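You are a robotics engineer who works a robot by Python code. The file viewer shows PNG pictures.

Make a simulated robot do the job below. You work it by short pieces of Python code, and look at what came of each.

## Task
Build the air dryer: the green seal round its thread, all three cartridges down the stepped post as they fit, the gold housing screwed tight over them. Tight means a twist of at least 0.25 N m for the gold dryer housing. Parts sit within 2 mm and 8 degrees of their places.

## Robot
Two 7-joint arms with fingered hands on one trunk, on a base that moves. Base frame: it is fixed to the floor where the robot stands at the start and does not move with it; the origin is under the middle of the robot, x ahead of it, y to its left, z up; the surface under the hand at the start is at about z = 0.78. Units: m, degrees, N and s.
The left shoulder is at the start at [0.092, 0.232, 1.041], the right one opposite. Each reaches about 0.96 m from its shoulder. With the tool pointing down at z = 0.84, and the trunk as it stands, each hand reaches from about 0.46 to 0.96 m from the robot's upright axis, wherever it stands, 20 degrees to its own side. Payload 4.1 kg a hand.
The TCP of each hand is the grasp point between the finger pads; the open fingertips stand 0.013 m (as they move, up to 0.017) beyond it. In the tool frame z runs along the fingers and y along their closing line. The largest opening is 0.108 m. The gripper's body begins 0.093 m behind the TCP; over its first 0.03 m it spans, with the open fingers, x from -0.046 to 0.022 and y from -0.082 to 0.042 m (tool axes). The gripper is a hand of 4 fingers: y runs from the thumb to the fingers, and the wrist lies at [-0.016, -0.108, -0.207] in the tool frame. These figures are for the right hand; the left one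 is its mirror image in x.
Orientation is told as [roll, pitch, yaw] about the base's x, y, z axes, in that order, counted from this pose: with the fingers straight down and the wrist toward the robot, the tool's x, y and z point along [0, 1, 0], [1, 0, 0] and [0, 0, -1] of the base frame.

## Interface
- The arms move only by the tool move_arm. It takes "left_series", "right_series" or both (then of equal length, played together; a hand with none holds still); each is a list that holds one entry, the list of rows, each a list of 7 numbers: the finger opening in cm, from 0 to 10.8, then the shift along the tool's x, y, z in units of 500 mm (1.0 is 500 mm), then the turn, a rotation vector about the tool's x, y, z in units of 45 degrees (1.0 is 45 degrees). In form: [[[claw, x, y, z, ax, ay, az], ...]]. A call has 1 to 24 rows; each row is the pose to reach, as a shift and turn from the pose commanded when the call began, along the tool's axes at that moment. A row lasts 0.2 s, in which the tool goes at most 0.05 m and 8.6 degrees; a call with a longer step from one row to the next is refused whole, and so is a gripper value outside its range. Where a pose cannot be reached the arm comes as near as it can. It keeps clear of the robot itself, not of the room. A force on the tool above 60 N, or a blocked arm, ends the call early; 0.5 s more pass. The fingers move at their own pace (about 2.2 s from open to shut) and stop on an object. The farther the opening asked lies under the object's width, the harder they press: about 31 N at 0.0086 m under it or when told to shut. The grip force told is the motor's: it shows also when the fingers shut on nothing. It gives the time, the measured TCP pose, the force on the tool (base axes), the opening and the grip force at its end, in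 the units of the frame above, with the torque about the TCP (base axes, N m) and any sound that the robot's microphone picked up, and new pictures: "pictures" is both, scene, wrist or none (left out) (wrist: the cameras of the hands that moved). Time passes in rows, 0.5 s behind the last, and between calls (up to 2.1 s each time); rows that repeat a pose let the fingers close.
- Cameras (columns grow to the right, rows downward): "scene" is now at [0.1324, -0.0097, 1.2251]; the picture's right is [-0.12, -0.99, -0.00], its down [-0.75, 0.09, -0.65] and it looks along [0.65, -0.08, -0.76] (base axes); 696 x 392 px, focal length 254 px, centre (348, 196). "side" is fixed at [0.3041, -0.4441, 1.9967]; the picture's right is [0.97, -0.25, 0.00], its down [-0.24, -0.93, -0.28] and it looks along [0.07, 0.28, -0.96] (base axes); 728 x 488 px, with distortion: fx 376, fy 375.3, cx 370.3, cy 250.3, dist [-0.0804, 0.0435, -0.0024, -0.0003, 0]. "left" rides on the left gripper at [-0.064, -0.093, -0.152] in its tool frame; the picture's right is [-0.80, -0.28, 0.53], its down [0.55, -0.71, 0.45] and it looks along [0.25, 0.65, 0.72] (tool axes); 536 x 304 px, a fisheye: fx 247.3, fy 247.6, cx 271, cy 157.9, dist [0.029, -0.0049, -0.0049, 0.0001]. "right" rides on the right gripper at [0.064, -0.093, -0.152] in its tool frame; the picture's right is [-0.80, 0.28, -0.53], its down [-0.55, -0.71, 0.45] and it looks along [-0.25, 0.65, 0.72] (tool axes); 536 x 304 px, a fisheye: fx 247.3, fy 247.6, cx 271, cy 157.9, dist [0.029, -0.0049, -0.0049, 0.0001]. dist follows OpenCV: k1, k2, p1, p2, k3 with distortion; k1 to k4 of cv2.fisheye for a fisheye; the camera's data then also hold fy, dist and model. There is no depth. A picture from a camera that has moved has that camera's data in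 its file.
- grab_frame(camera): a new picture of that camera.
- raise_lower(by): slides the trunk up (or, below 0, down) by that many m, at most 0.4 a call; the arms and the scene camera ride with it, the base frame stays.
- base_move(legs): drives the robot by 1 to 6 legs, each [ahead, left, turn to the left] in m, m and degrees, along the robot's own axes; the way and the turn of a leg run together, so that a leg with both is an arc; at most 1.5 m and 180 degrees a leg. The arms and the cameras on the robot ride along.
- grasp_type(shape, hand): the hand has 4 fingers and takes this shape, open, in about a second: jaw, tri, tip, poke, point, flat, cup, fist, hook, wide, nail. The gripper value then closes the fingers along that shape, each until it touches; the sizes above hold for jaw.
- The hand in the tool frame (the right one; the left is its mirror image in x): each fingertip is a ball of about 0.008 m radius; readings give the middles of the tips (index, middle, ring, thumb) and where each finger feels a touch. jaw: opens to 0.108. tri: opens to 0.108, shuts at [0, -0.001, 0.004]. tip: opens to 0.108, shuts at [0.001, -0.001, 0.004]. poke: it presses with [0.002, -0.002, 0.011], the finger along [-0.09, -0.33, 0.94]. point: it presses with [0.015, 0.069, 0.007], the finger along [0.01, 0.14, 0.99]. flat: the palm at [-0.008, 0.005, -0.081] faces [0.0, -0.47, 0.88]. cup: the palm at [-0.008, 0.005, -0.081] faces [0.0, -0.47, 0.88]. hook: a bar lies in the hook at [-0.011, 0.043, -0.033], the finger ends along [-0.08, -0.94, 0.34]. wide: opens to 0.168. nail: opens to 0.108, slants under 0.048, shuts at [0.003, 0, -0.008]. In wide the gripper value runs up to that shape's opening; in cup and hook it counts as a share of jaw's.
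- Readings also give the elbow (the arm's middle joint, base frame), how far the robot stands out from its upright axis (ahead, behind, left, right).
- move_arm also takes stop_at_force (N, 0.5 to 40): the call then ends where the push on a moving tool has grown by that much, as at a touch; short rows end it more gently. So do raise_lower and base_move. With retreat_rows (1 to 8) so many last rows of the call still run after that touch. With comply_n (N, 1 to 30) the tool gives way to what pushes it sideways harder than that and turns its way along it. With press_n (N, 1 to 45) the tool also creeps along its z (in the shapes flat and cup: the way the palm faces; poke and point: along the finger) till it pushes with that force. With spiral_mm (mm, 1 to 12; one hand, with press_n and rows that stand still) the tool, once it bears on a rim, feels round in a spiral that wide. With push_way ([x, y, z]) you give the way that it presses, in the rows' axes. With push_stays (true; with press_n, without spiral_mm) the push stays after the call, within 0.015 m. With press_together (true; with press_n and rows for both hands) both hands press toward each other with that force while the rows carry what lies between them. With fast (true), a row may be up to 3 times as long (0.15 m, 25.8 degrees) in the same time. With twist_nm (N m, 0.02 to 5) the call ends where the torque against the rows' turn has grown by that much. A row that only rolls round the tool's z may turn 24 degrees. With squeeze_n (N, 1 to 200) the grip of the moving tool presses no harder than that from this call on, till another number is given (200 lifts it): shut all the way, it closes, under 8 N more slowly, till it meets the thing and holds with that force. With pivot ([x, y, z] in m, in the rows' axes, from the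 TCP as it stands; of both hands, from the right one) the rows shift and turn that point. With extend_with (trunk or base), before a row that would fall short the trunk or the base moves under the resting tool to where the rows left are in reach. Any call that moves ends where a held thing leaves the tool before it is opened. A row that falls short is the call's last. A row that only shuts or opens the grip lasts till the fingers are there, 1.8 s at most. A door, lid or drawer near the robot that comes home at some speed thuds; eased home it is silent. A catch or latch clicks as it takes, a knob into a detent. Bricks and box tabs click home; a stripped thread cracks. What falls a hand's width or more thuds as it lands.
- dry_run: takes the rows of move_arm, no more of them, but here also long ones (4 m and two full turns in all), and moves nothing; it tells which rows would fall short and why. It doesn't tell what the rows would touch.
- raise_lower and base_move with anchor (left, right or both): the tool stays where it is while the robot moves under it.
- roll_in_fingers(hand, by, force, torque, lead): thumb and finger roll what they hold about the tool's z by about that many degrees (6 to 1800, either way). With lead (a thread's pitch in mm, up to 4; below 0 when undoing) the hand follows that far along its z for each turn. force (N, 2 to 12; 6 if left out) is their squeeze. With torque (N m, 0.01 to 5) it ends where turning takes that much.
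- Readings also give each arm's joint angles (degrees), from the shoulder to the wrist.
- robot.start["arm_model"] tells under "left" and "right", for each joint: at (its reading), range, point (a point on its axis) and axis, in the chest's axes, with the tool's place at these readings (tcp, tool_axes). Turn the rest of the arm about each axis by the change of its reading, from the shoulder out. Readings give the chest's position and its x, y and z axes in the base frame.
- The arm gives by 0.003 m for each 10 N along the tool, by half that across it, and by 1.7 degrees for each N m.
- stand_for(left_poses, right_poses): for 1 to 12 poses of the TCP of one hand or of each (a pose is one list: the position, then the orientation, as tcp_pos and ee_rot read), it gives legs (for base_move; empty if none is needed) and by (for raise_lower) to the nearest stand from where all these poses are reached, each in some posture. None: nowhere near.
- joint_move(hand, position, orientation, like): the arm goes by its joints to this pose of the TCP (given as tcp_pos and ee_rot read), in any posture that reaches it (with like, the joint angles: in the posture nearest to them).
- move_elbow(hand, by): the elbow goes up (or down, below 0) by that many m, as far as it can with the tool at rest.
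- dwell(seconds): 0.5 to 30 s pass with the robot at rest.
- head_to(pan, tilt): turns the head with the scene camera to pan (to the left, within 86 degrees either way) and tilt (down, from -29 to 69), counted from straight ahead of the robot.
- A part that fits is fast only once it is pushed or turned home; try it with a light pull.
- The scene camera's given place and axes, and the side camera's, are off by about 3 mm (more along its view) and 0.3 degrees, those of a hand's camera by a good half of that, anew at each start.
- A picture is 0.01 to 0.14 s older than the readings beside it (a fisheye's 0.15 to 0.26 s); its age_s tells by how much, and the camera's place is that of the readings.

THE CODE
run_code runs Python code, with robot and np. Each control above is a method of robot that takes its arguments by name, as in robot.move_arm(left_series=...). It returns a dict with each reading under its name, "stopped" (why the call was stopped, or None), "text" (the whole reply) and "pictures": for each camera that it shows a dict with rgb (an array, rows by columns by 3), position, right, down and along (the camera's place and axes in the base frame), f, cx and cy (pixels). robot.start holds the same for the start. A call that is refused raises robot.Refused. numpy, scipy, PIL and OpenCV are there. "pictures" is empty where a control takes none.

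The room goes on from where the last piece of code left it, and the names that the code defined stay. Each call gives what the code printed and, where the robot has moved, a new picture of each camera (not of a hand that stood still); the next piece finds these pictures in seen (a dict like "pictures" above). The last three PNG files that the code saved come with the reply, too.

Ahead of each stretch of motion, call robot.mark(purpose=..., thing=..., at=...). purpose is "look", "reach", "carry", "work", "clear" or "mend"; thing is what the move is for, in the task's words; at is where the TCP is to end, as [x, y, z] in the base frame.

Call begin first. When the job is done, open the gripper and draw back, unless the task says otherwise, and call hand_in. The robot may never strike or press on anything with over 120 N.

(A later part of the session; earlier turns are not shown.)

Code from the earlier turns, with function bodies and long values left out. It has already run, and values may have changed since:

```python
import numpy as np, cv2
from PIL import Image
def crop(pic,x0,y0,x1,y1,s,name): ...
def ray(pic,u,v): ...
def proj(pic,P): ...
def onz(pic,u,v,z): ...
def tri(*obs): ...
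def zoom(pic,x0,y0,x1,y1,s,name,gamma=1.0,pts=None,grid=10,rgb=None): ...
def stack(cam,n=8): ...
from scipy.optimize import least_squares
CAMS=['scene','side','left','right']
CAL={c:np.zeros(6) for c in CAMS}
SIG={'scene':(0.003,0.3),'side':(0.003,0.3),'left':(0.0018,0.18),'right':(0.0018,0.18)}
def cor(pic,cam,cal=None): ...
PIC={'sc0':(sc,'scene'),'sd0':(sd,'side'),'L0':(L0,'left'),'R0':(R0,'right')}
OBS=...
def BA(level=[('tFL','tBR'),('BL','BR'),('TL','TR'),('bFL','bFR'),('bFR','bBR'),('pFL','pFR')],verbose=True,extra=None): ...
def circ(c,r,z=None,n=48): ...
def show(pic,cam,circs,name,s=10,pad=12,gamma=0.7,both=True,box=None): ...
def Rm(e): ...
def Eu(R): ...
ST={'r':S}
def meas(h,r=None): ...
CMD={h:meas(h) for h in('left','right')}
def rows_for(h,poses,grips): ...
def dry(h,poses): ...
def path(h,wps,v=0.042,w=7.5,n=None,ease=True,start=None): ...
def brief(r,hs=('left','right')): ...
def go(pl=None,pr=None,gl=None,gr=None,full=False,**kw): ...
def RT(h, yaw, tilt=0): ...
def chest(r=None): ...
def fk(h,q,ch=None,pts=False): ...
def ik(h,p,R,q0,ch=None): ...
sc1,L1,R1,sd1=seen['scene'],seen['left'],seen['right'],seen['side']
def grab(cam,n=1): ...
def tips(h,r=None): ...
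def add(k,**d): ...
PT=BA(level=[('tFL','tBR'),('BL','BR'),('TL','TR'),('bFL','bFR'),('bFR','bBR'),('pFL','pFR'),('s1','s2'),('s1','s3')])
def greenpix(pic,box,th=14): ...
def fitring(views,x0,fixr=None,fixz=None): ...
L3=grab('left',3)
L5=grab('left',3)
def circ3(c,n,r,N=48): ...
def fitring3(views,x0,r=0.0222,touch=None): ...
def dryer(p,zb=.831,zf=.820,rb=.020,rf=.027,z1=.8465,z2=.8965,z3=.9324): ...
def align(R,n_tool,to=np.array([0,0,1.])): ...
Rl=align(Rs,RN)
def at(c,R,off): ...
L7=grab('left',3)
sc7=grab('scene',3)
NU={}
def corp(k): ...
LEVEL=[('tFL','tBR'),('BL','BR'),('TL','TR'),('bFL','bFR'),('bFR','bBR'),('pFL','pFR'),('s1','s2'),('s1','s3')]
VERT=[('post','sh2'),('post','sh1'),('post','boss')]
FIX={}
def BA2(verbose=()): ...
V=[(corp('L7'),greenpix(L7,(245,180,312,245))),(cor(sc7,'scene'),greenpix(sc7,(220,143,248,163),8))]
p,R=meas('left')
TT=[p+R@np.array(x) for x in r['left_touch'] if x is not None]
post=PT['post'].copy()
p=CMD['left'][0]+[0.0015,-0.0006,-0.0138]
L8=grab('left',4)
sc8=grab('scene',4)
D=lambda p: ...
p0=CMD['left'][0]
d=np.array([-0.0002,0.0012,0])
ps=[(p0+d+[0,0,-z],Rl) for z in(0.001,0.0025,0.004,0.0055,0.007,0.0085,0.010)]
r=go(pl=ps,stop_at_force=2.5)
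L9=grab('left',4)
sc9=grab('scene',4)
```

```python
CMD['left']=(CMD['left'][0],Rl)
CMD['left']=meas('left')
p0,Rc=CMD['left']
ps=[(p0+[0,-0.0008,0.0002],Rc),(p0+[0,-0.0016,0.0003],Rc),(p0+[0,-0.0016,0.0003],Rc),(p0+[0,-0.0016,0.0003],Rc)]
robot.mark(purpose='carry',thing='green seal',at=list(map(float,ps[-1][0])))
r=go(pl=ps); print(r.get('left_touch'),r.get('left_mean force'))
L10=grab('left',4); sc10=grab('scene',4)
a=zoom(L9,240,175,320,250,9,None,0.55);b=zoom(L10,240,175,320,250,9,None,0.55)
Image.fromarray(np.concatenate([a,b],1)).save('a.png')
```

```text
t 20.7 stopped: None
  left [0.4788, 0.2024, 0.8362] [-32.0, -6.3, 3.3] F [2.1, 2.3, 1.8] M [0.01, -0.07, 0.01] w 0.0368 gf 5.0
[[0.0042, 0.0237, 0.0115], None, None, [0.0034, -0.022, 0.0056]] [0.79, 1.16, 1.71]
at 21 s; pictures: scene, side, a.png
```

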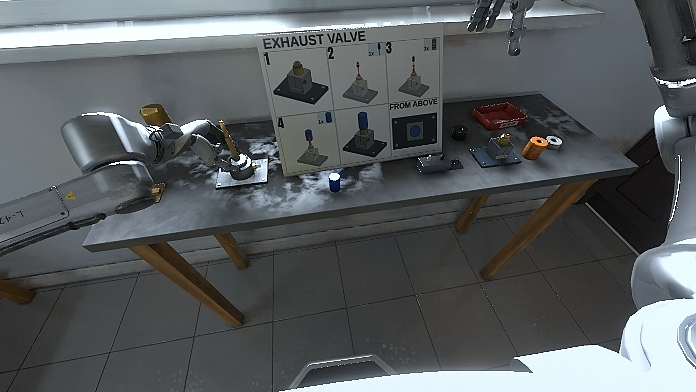

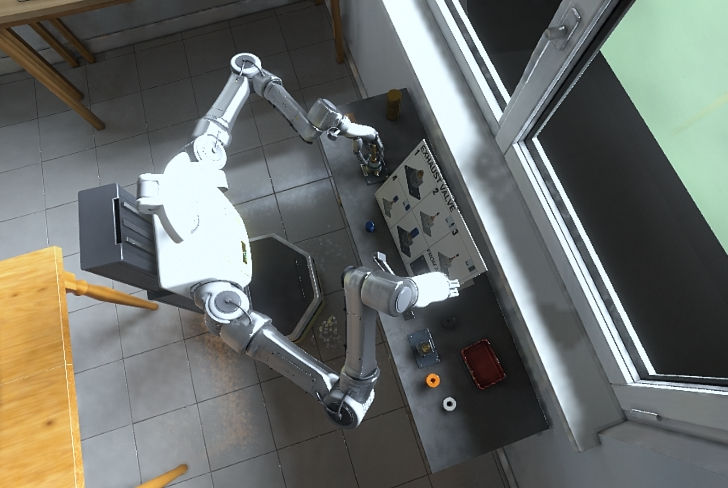

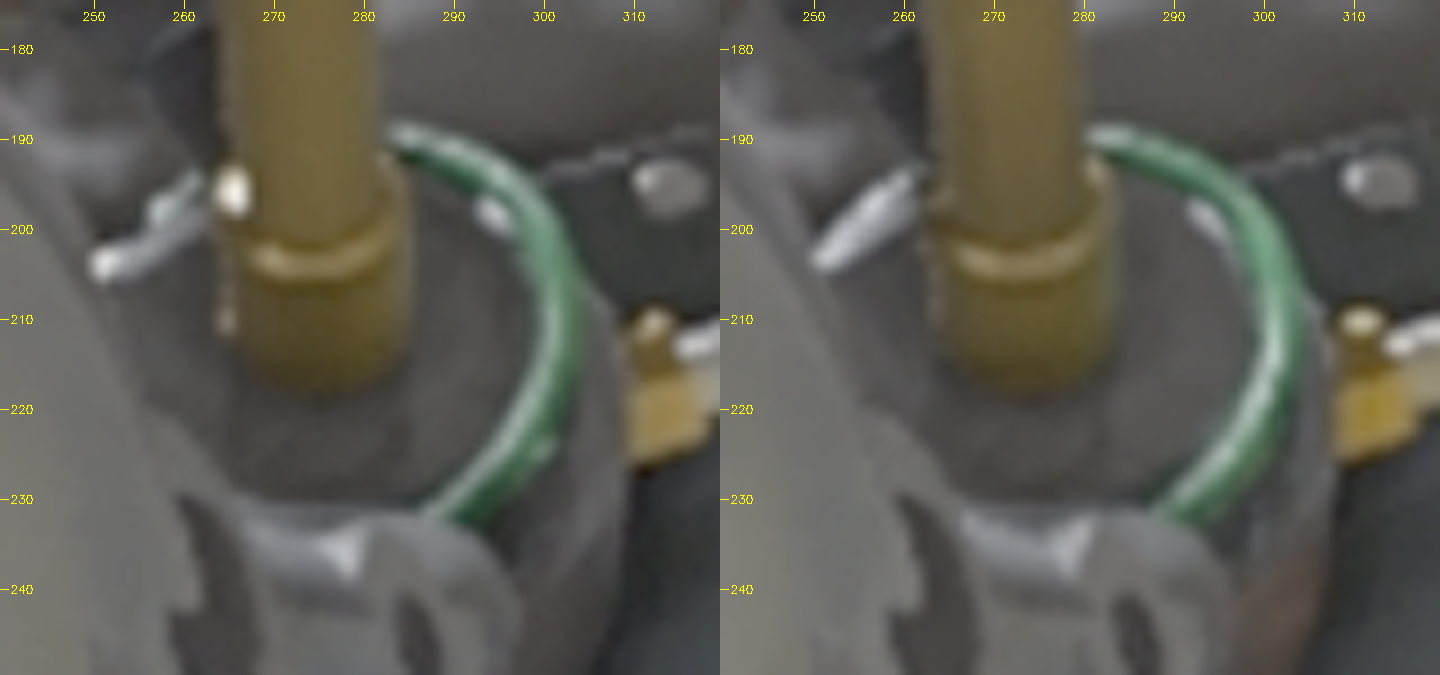

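```python
p0,Rc=CMD['left']
ps=[(p0,Rc),(p0,Rc),(p0+[0,0,0.001],Rc),(p0+[0,0.001,0.004],Rc),(p0+[0,0.005,0.012],Rc),(p0+[0,0.012,0.022],Rc)]
robot.mark(purpose='clear',thing='green seal',at=list(map(float,ps[-1][0])))
r=go(pl=ps,gl=[5.0,5.6,6.2,6.6,6.8,7.0]); print(r.get('left_touch'))
L11=grab('left',4); sc11=grab('scene',4)
show(L11,'left',[circ(post,.0222,.8205),circ(post,.0195,.831)],'a.png',s=8,pad=16,gamma=0.55); show(sc11,'scene',[circ(post,.0222,.8205)],'b.png',s=12,pad=14)
```

```text
t 23.9 stopped: None
  left [0.478, 0.215, 0.8573] [-32.0, -6.3, 3.2] F [0.1, 0.7, 0.4] M [-0.01, 0.0, 0.01] w 0.069 gf 0.2
None
at 24 s; pictures: scene, left, side, a.png, b.png
```

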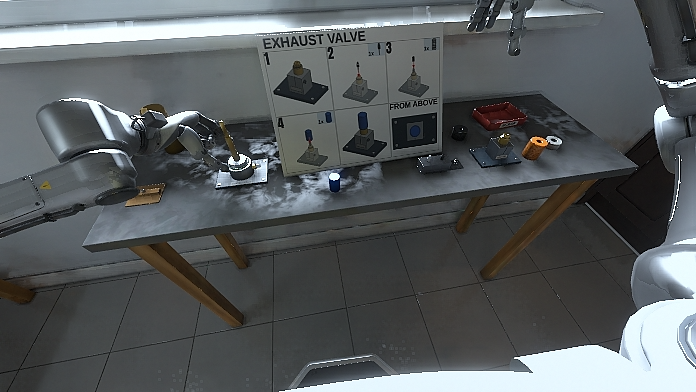

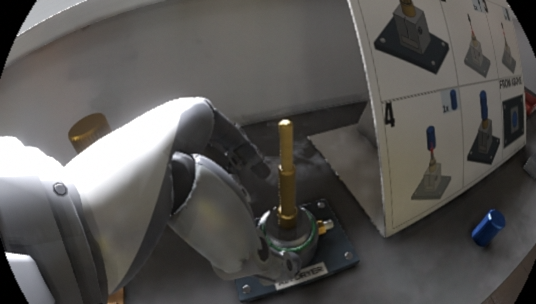

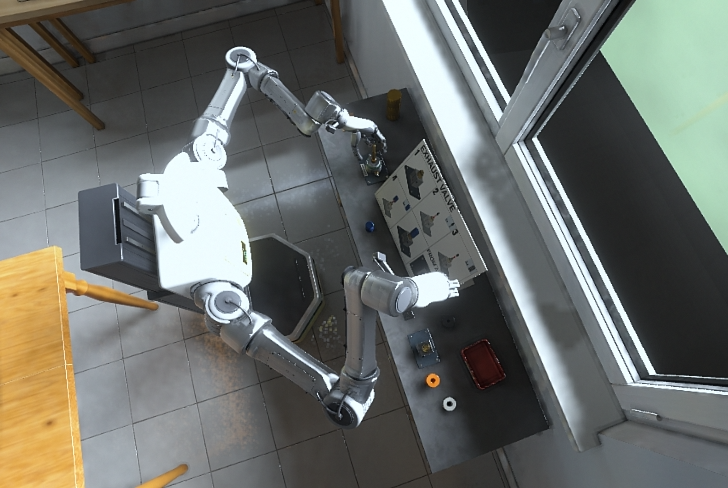

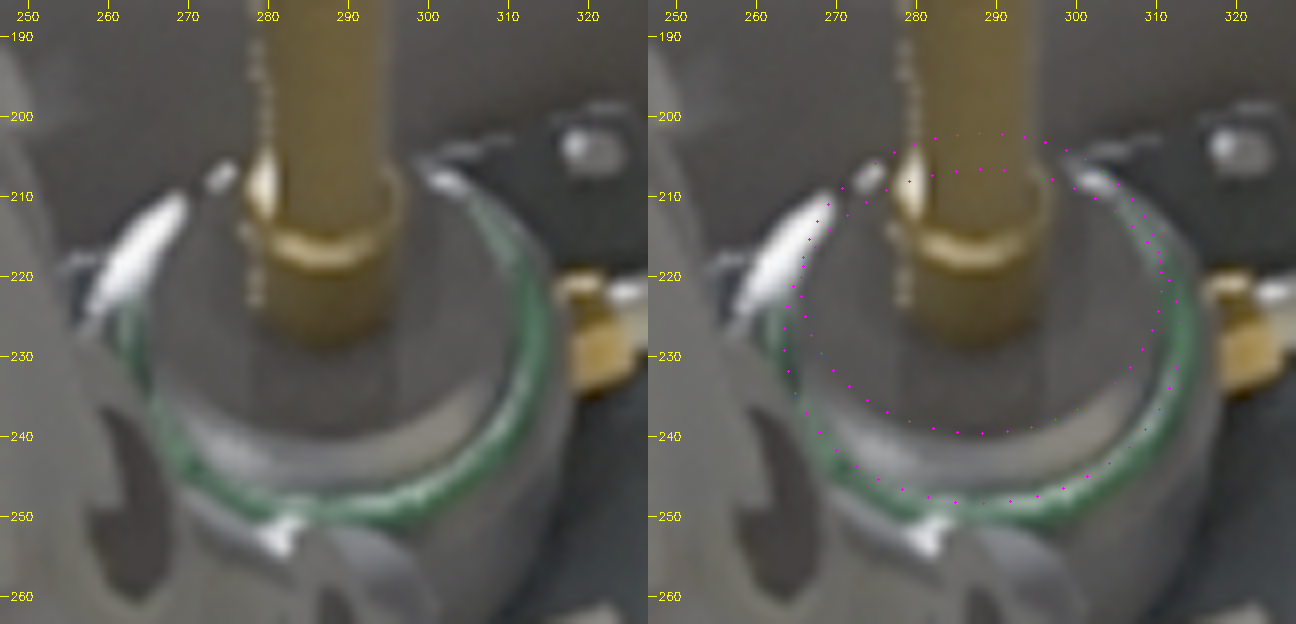

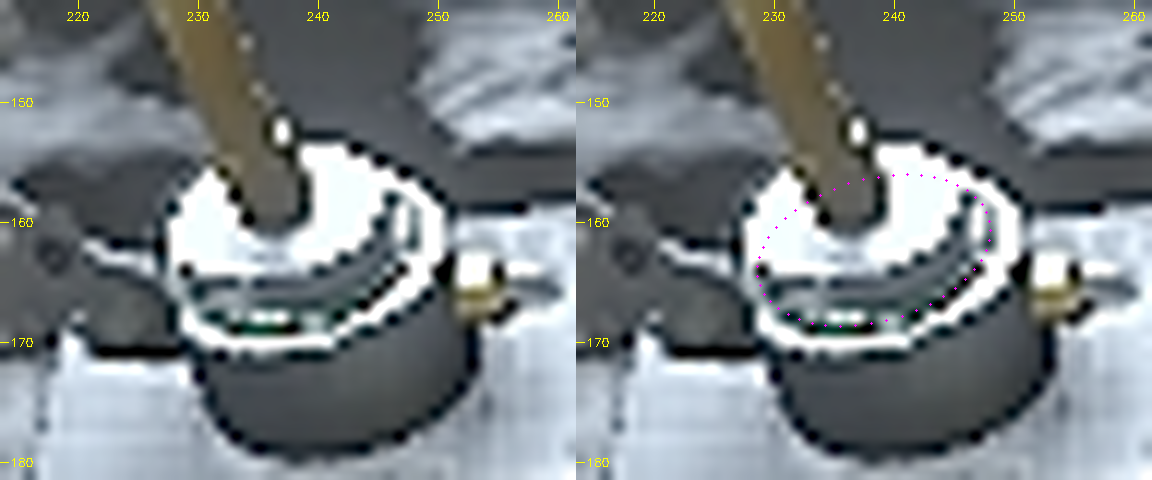

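```python
p0,Rc=CMD['left']
ps=path('left',[(p0+[-0.003,0.05,0.025],Rc),((0.47,0.41,0.90),RT('left',-12,25))],v=0.04)
robot.mark(purpose='clear',thing='green seal',at=[0.47,0.41,0.90])
r=go(pl=ps,gl=list(np.linspace(7.0,8.5,len(ps))))
q=corp('sd0')
print('tray',[onz(q,*uv,0.805) for uv in((461,350),(480,388),(486,338))],'valve',tri((corp('sc0'),533.5,167.5),(cor(sd1,'side'),425,347)))
w=PT['white']
robot.mark(purpose='reach',thing='white cartridge',at=[float(w[0]),float(w[1]),0.85])
r=robot.grasp_type(shape='tri',hand='right'); ST['r']=r; print(r['right_fingertips'])
Rw=RT('right',-5)
ps=path('right',[((0.495,-0.57,0.96),RT('right',-4)),((w[0],w[1],0.875),Rw),((w[0],w[1],0.85),Rw)])
print(len(ps),dry('right',ps))
r=go(pr=ps,gr=list(np.linspace(10.4,6.4,len(ps)))); print(r['right_fingertips'],r['right_joint angles'])
```

```text
t 25.9 stopped: None
  left [0.4717, 0.4107, 0.8989] [-25.1, 0.4, -12.0] F [-0.3, -0.4, 0.3] M [-0.03, 0.0, 0.03] w 0.083 gf 0.0
tray [array([ 0.5873, -0.4867,  0.805 ]), array([ 0.6092, -0.6096,  0.805 ]), array([ 0.6748, -0.472 ,  0.805 ])] valve (array([ 0.4758, -0.4482,  0.8535]), [0.0016, 0.0016])
[[0.0098, 0.0609, 0.0046], [-0.0101, 0.0619, 0.0038], [-0.0271, -0.0078, -0.0554], [-0.0068, -0.0619, 0.0023]]
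12 every row is in reach
right fingertips at the last pose, as now bent (base frame): [[0.567, -0.623, 0.847], [0.567, -0.643, 0.847], [0.495, -0.654, 0.906], [0.444, -0.629, 0.849]]
t 30.3 stopped: None
  right [0.5067, -0.6295, 0.8508] [0.1, 0.1, -4.9] F [-0.7, 0.6, -0.2] M [-0.02, -0.01, -0.01] w 0.0651 gf 0.1
[[0.0093, 0.0406, 0.0034], [-0.0094, 0.0397, 0.0038], [-0.0276, -0.0078, -0.0601], [-0.0042, -0.0407, 0.0032]] [25.4, 82.6, -13.7, 92.4, 74.3, -65.2, 18.1]
at 30 s; pictures: scene, right, left, side
```

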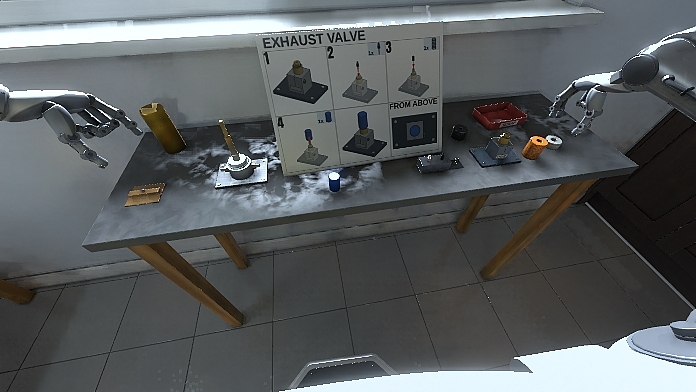

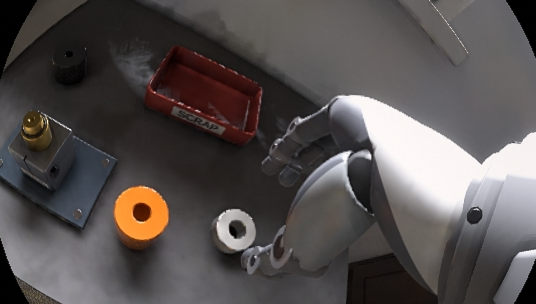

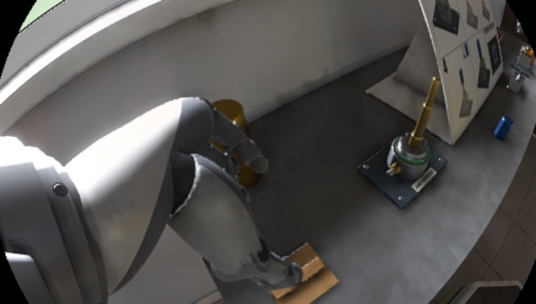

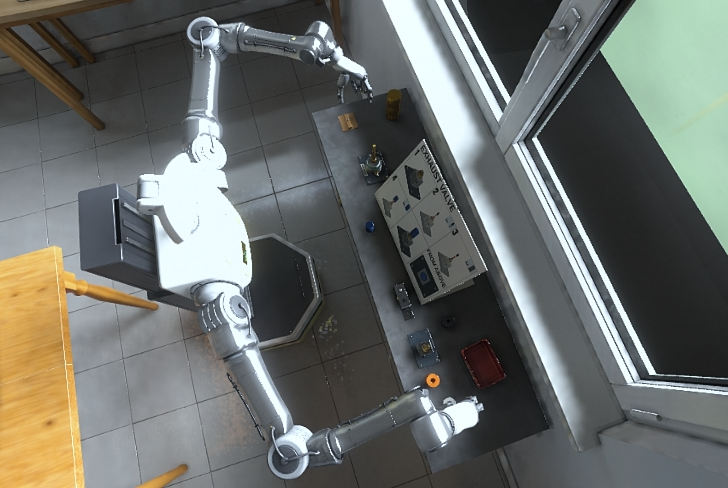

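```python
R2=grab('right',4); sc12=grab('scene',4); L12=grab('left',4)
def cyl(k,r=.02,rh=.007,zb=.781,p=None):
    p=PT[k] if p is None else p
    return [circ(p,r),circ(p,rh,n=24),circ(p,r,zb)]
show(R2,'right',cyl('white',rh=.008),'a.png',s=10,pad=10,gamma=0.9)
show(R2,'right',cyl('orange',rh=.0065),'b.png',s=9,pad=8,gamma=0.9)
show(R2,'right',cyl('black',rh=.0045),'c.png',s=11,pad=10,gamma=0.45)
```

```text
at 30 s; pictures: a.png, b.png, c.png
```

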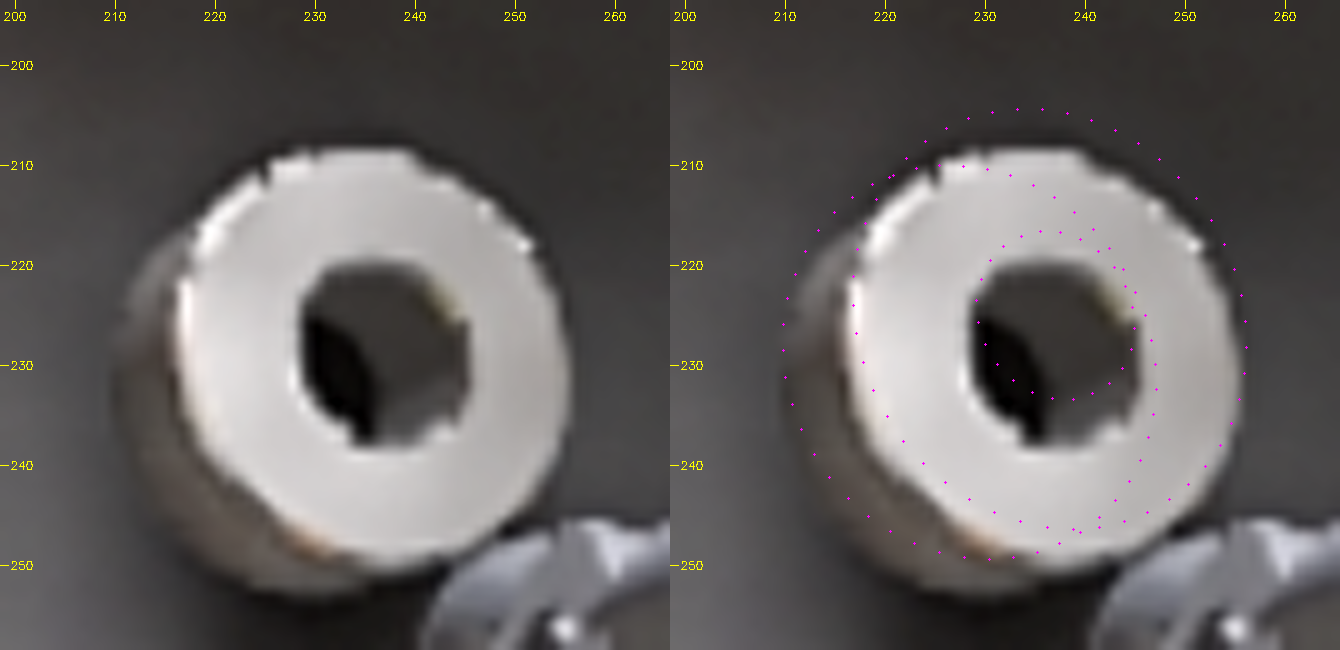

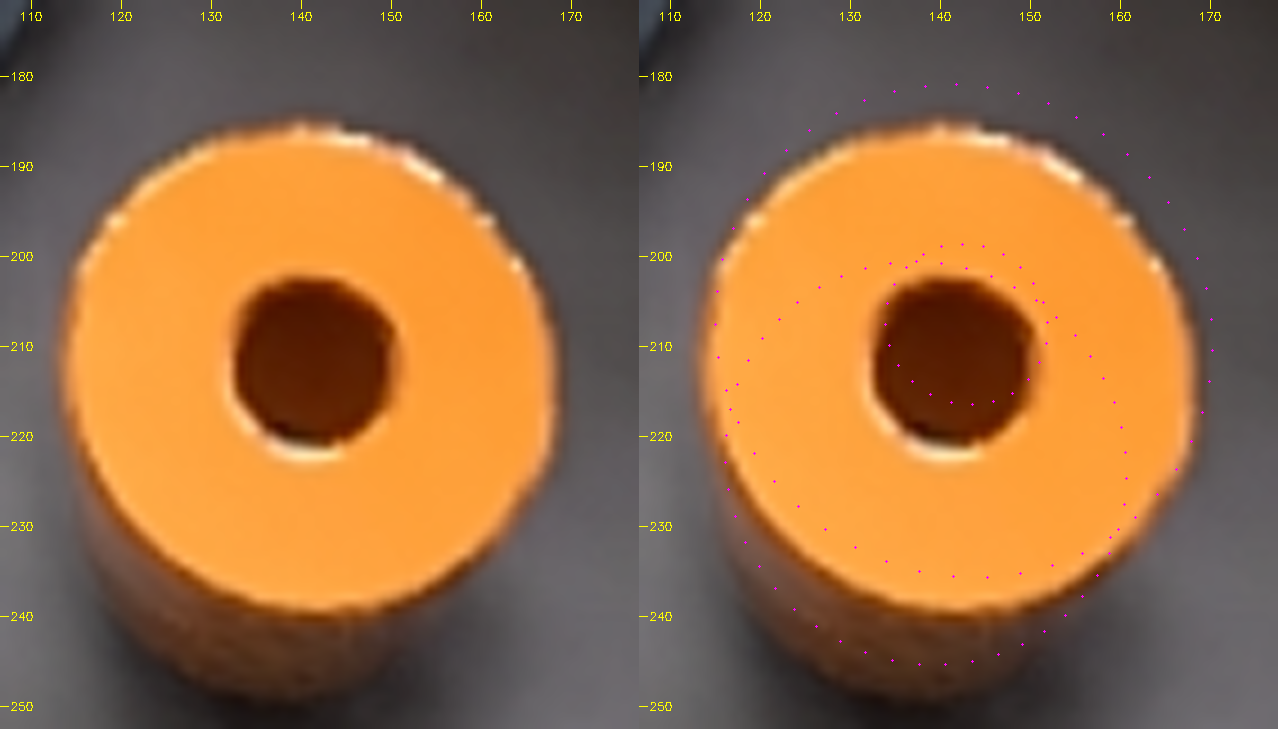

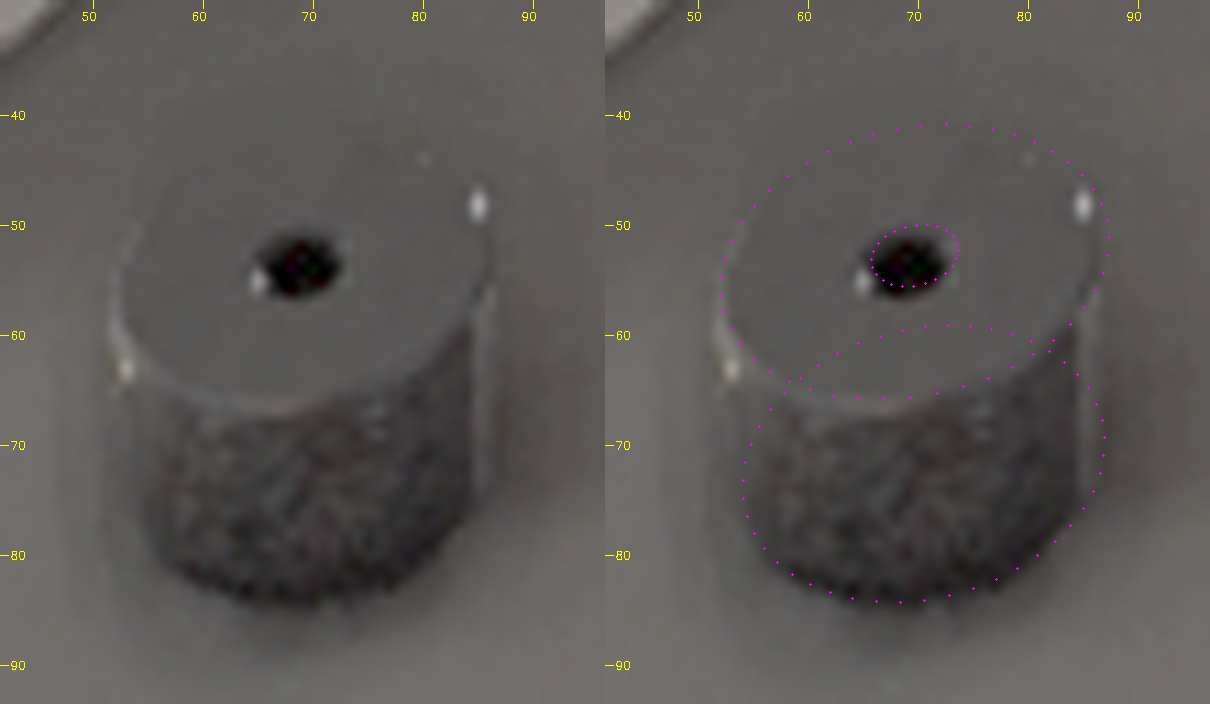

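```python
PIC.update({'R2':(R2,'right'),'sc12':(sc12,'scene')})
add('R2',white=(236.8,228.8),orange=(141.2,211.8),black=(68.9,53.7))
BA2(['white','orange','black','post','house','tBR'])
print(tips('right'))
zoom(sc12,505,85,615,165,11,'a.png',0.7,pts=proj(corp('sc12'),np.concatenate([tips('right'),[PT[k] for k in('white','orange')]])))
zoom(R2,200,110,330,290,6,'b.png',0.8,pts=proj(corp('R2'),np.concatenate([tips('right')]+cyl('white',rh=.0085))))
zoom(R2,0,90,130,240,6,'c.png',0.7)
```

```text
scene [-1.8078  4.4436 -7.8345] [-0.1502 -0.004  -0.0015]
side [ 0.3856  0.5665 -0.2773] [-0.0711  0.1135  0.0756]
left [ 0.6672 -1.5507  0.2488] [-0.1341 -0.018   0.1182]
right [ 0.2768 -1.0252  0.9402] [-0.1487  0.0432  0.0381]
white [ 0.5039 -0.6291  0.7992] {'sc0': 0.4, 'sd0': 0.0, 'R1': 0.4, 'R2': 0.3}
orange [ 0.4707 -0.5477  0.828 ] {'sc0': 0.3, 'sd0': 0.2, 'R2': 0.1}
black [ 0.5724 -0.3899  0.8085] {'sc0': 0.5, 'R0': 0.2, 'sd0': 0.0, 'R1': 0.0, 'R2': 0.1}
post [0.4829 0.2013 0.9314] {'sc0': 0.7, 'sd0': 0.6, 'L2': 0.3, 'L1': 0.2, 'sc2': 0.5, 'L7': 0.7, 'L5': 0.6, 'L3': 0.2}
house [0.6071 0.4016 0.8997] {'sc0': 0.2, 'sd0': 0.5, 'L2': 0.2, 'sc2': 0.4, 'L3': 0.1}
tBR [ 0.782  -0.7823  0.7782] {'sc0': 0.0, 'sd0': 0.0}
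[[ 0.5479 -0.6237  0.8473]
 [ 0.5454 -0.6422  0.8469]
 [ 0.4967 -0.6564  0.9109]
 [ 0.4658 -0.6302  0.8477]]
at 30 s; pictures: a.png, b.png, c.png
```

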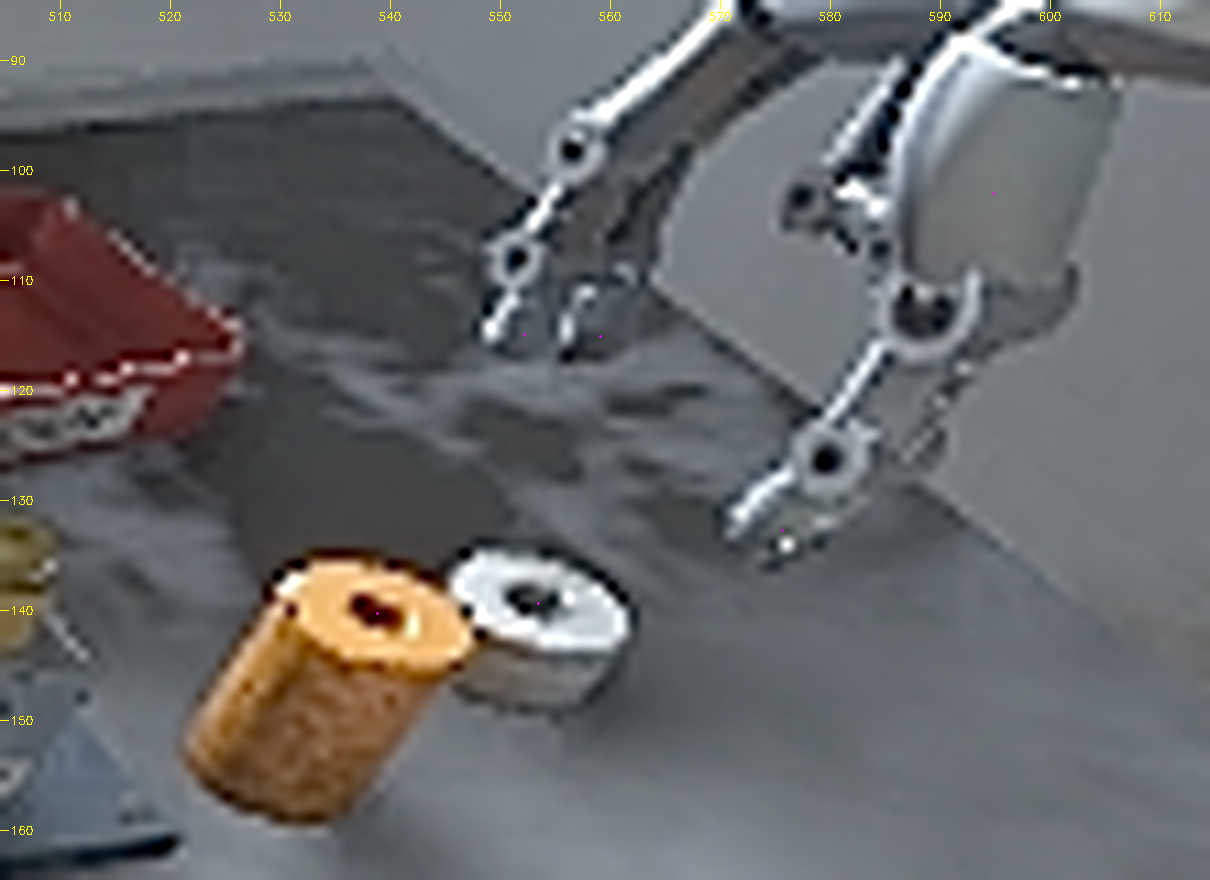

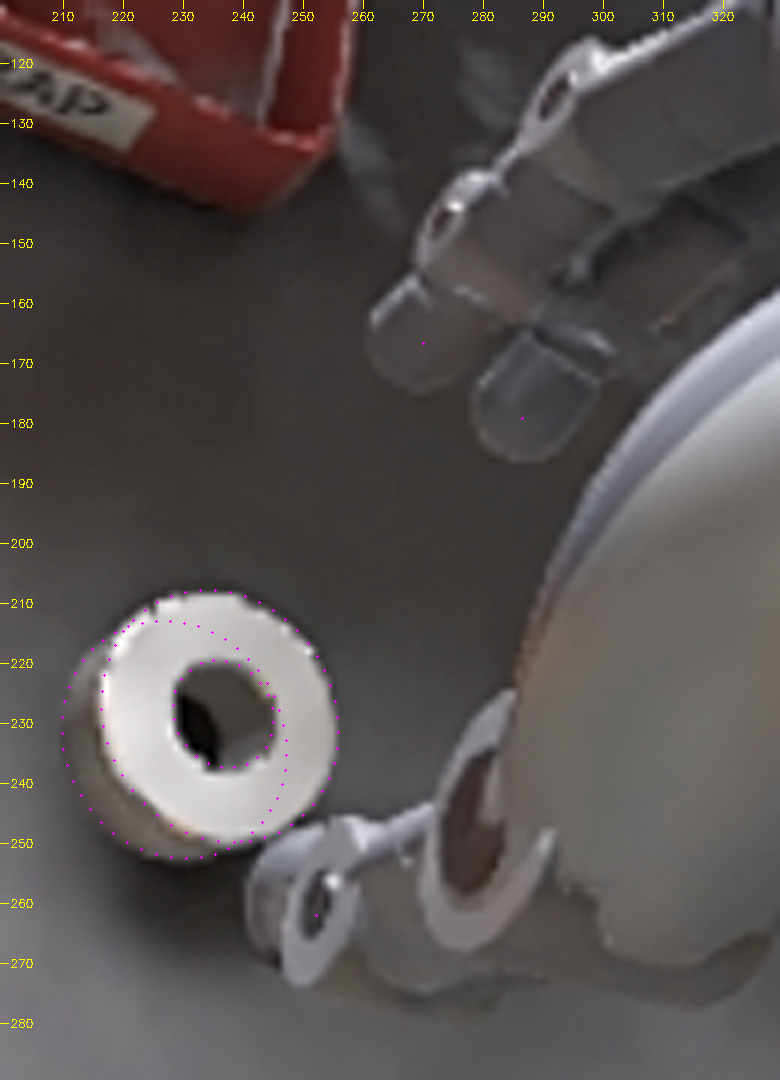

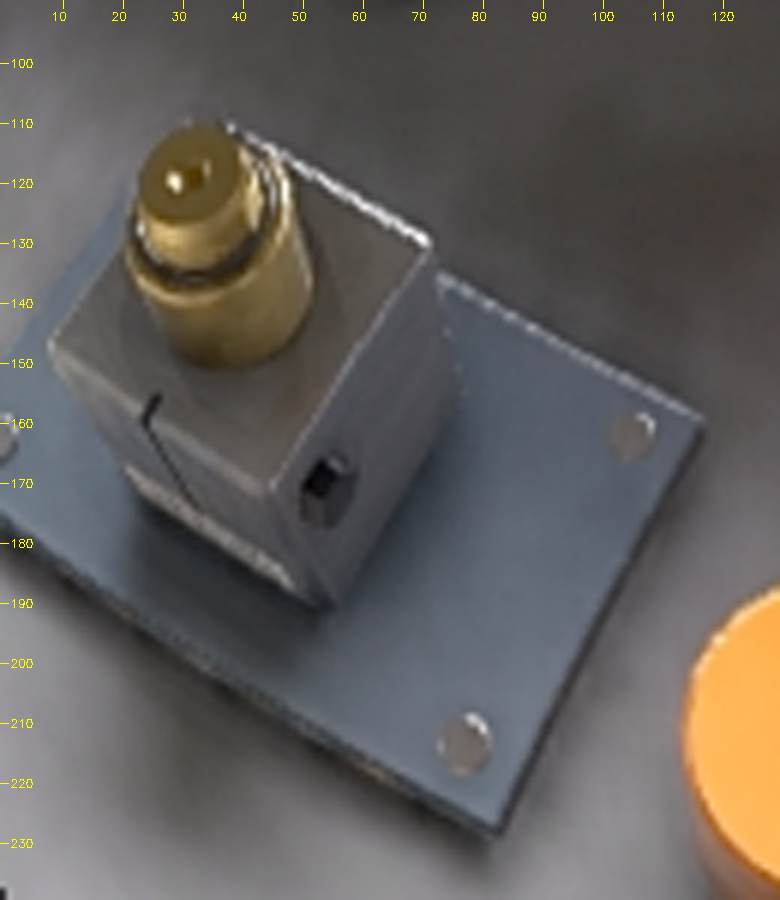

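```python
w=PT['white']
off=np.array([-0.0005,0.0005,0])
pg=np.array([w[0],w[1],0.7962])-Rw@off+np.array([0,0.0005,-0.0004])
robot.mark(purpose='reach',thing='white cartridge',at=list(map(float,pg)))
ps=path('right',[(pg,Rw)],v=0.018)
n=len(ps)
r=go(pr=ps+[ps[-1]]*2,gr=list(np.linspace(6.2,5.4,n))+[2.0,2.0],squeeze_n=14)
print(r.get('right_touch'),r['right_fingertips'],r.get('right_mean force'))
R3=grab('right',3)
p,R=meas('right'); TT=np.array([p+R@np.array(x) for x in r['right_touch'] if x is not None]); print(TT)
show(R3,'right',cyl('white',rh=.0085)+[TT],'a.png',s=8,pad=16,gamma=0.9)
```

```text
t 33.3 stopped: None
  right [0.5033, -0.6278, 0.7968] [0.2, 0.1, -4.9] F [-0.6, 0.4, -0.3] M [0.0, -0.02, 0.0] w 0.0325 gf 13.5
[[0.0081, 0.0183, 0.0043], [-0.0075, 0.0194, 0.004], None, [-0.0019, -0.0186, 0.0026]] [[0.0105, 0.0225, 0.0046], [-0.0097, 0.024, 0.0038], [-0.0277, -0.0071, -0.0668], [-0.0013, -0.0242, 0.0024]] [-0.13, 0.12, 0.21]
[[ 0.5222 -0.6213  0.7925]
 [ 0.522  -0.6369  0.7927]
 [ 0.4846 -0.6281  0.7942]]
at 33 s; pictures: scene, right, side, a.png
```

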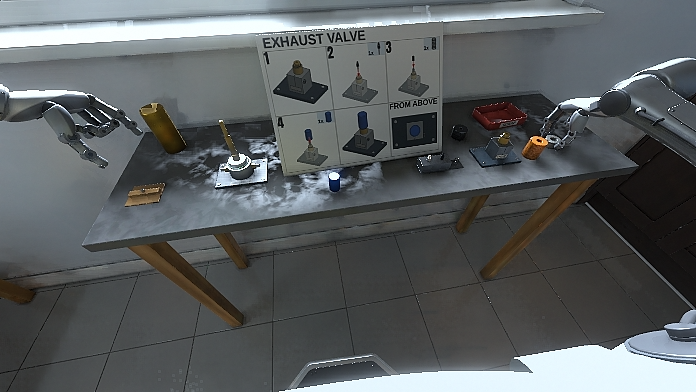

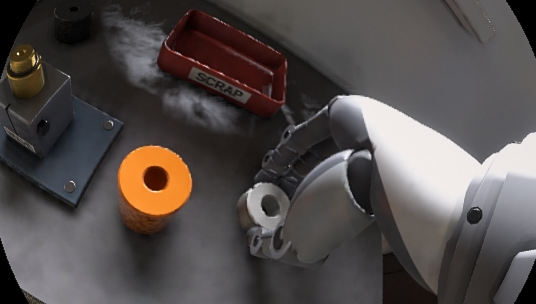

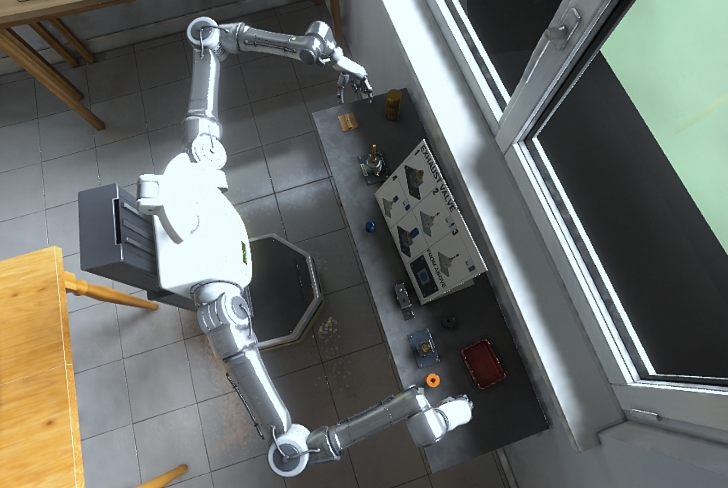

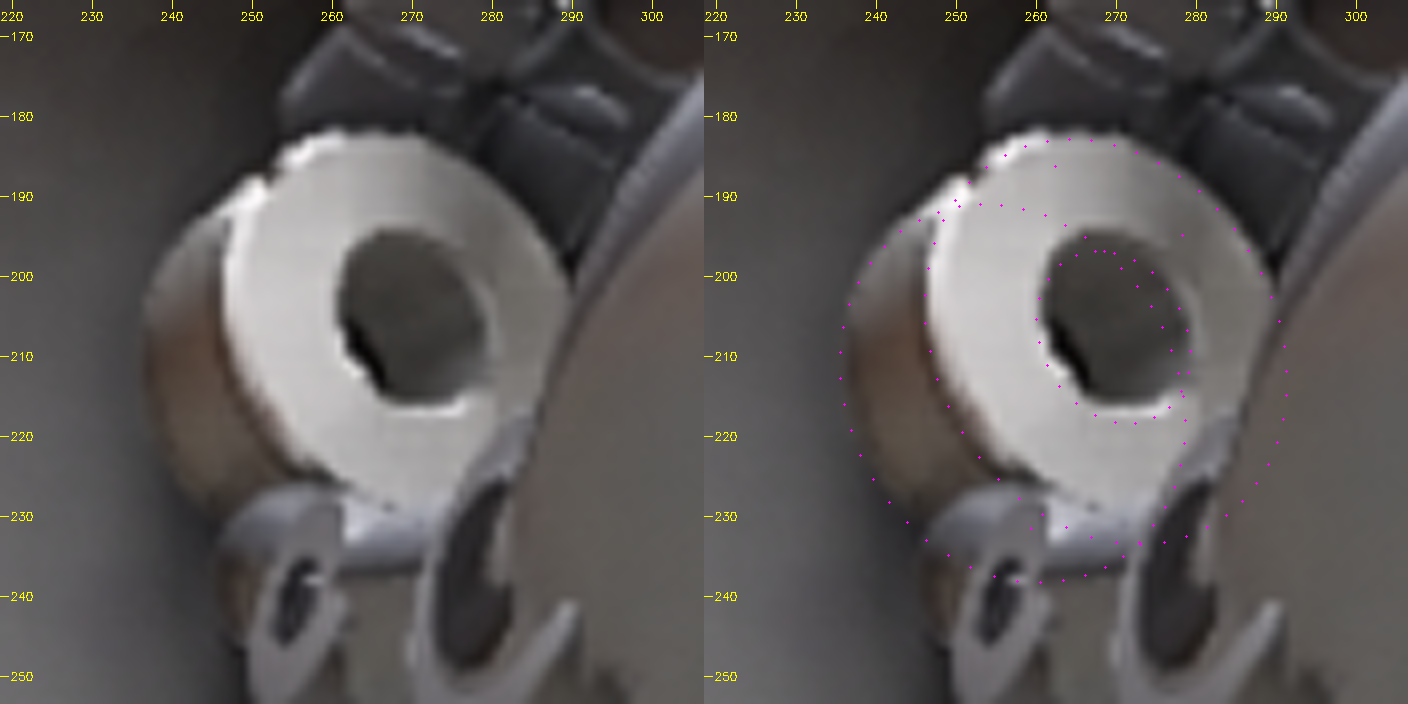

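```python
def touch_centre(h,r,rad=None):
    T=np.array([x for x in r[h+'_touch'] if x is not None])
    def f(x): return np.linalg.norm(T[:,:2]-x[:2],axis=1)-(rad or x[2])
    s=least_squares(f,[0,0,.02]); return s.x
print(touch_centre('right',r))
post=PT['post'].copy()
Rp=RT('right',25)
CW=np.array([-0.0007,0.0009,0.0158])
p0=CMD['right'][0]
W=[(p0+[0,0,0.045],Rw),((0.475,-0.53,0.935),RT('right',0)),((0.44,-0.15,0.975),RT('right',14)),((0.465,0.13,0.975),RT('right',24)),at((post[0],post[1],0.945),Rp,CW)]
ps=path('right',W,v=0.047); print(len(ps),dry('right',ps))
robot.mark(purpose='carry',thing='white cartridge',at=list(map(float,ps[-1][0])))
r=go(pr=ps); print(r.get('right_touch'),r['right_fingertips'],r['right_joint angles'])
```

```text
[-0.001   0.001   0.0196]
22 every row is in reach
right fingertips at the last pose, as now bent (base frame): [[0.497, 0.221, 0.958], [0.506, 0.204, 0.958], [0.486, 0.175, 1.029], [0.46, 0.19, 0.959]]
t 38.9 stopped: None
  right [0.4818, 0.2024, 0.961] [0.2, -0.2, 25.2] F [-0.5, 0.0, -0.9] M [-0.01, 0.02, -0.01] w 0.0321 gf 14.3
[[0.0085, 0.0172, 0.0041], [-0.0071, 0.0189, 0.0041], None, [-0.0016, -0.019, 0.0032]] [[0.0105, 0.0225, 0.0046], [-0.0097, 0.0225, 0.0041], [-0.027, -0.0041, -0.0706], [-0.0013, -0.0242, 0.0024]] [92.5, 15.3, -59.5, 95.8, 57.6, -90.7, 69.6]
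at 39 s; pictures: scene, right, side
```

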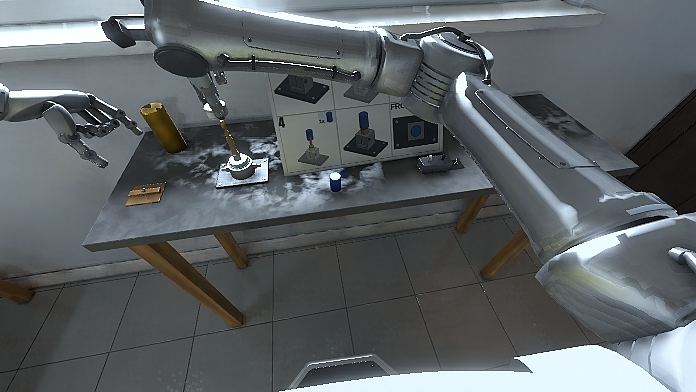

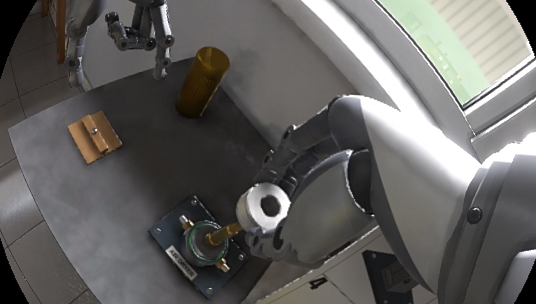

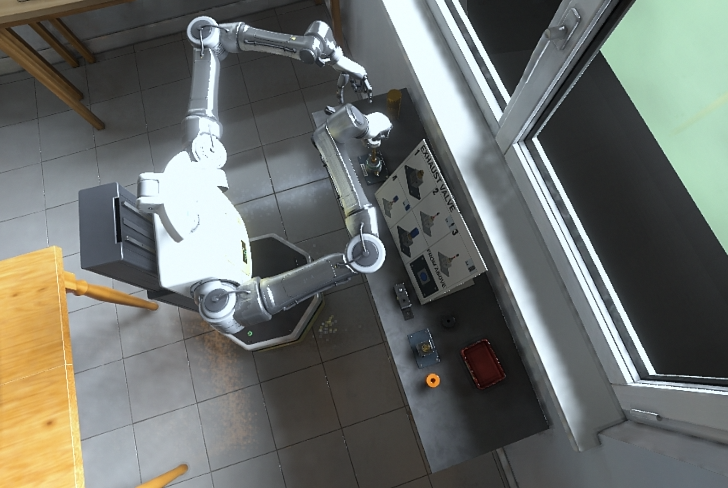

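```python
R4=grab('right',3); sc13=grab('scene',3); L13=grab('left',3)
def held(h,C,H,rh=.0085,r=.02):
    p,R=meas(h); c=p+R@C; n=-R[:,2]
    return [circ3(c,n,r),circ3(c+n*H,n,r),circ3(c+n*H,n,rh,24)]
def D(p): return [circ(p,.004,.9314,12),circ(p,.0058,.8954,16),circ(p,.0076,.8463,20),circ(p,.0076,.831,20),circ(p,.0195,.831),circ(p,.0195,.819),circ(p,.028,.819)]
show(L13,'left',held('right',CW,.018)[:2]+D(post)[:3],'a.png',s=8,pad=12)
show(sc13,'scene',held('right',CW,.018)[:2]+D(post)[:3],'b.png',s=11,pad=12)
show(R4,'right',held('right',CW,.018)+D(post)[:5],'c.png',s=6,pad=12)
print(r['right_elbow'])
```

```text
[0.353, -0.1838, 1.0586]
at 39 s; pictures: a.png, b.png, c.png
```

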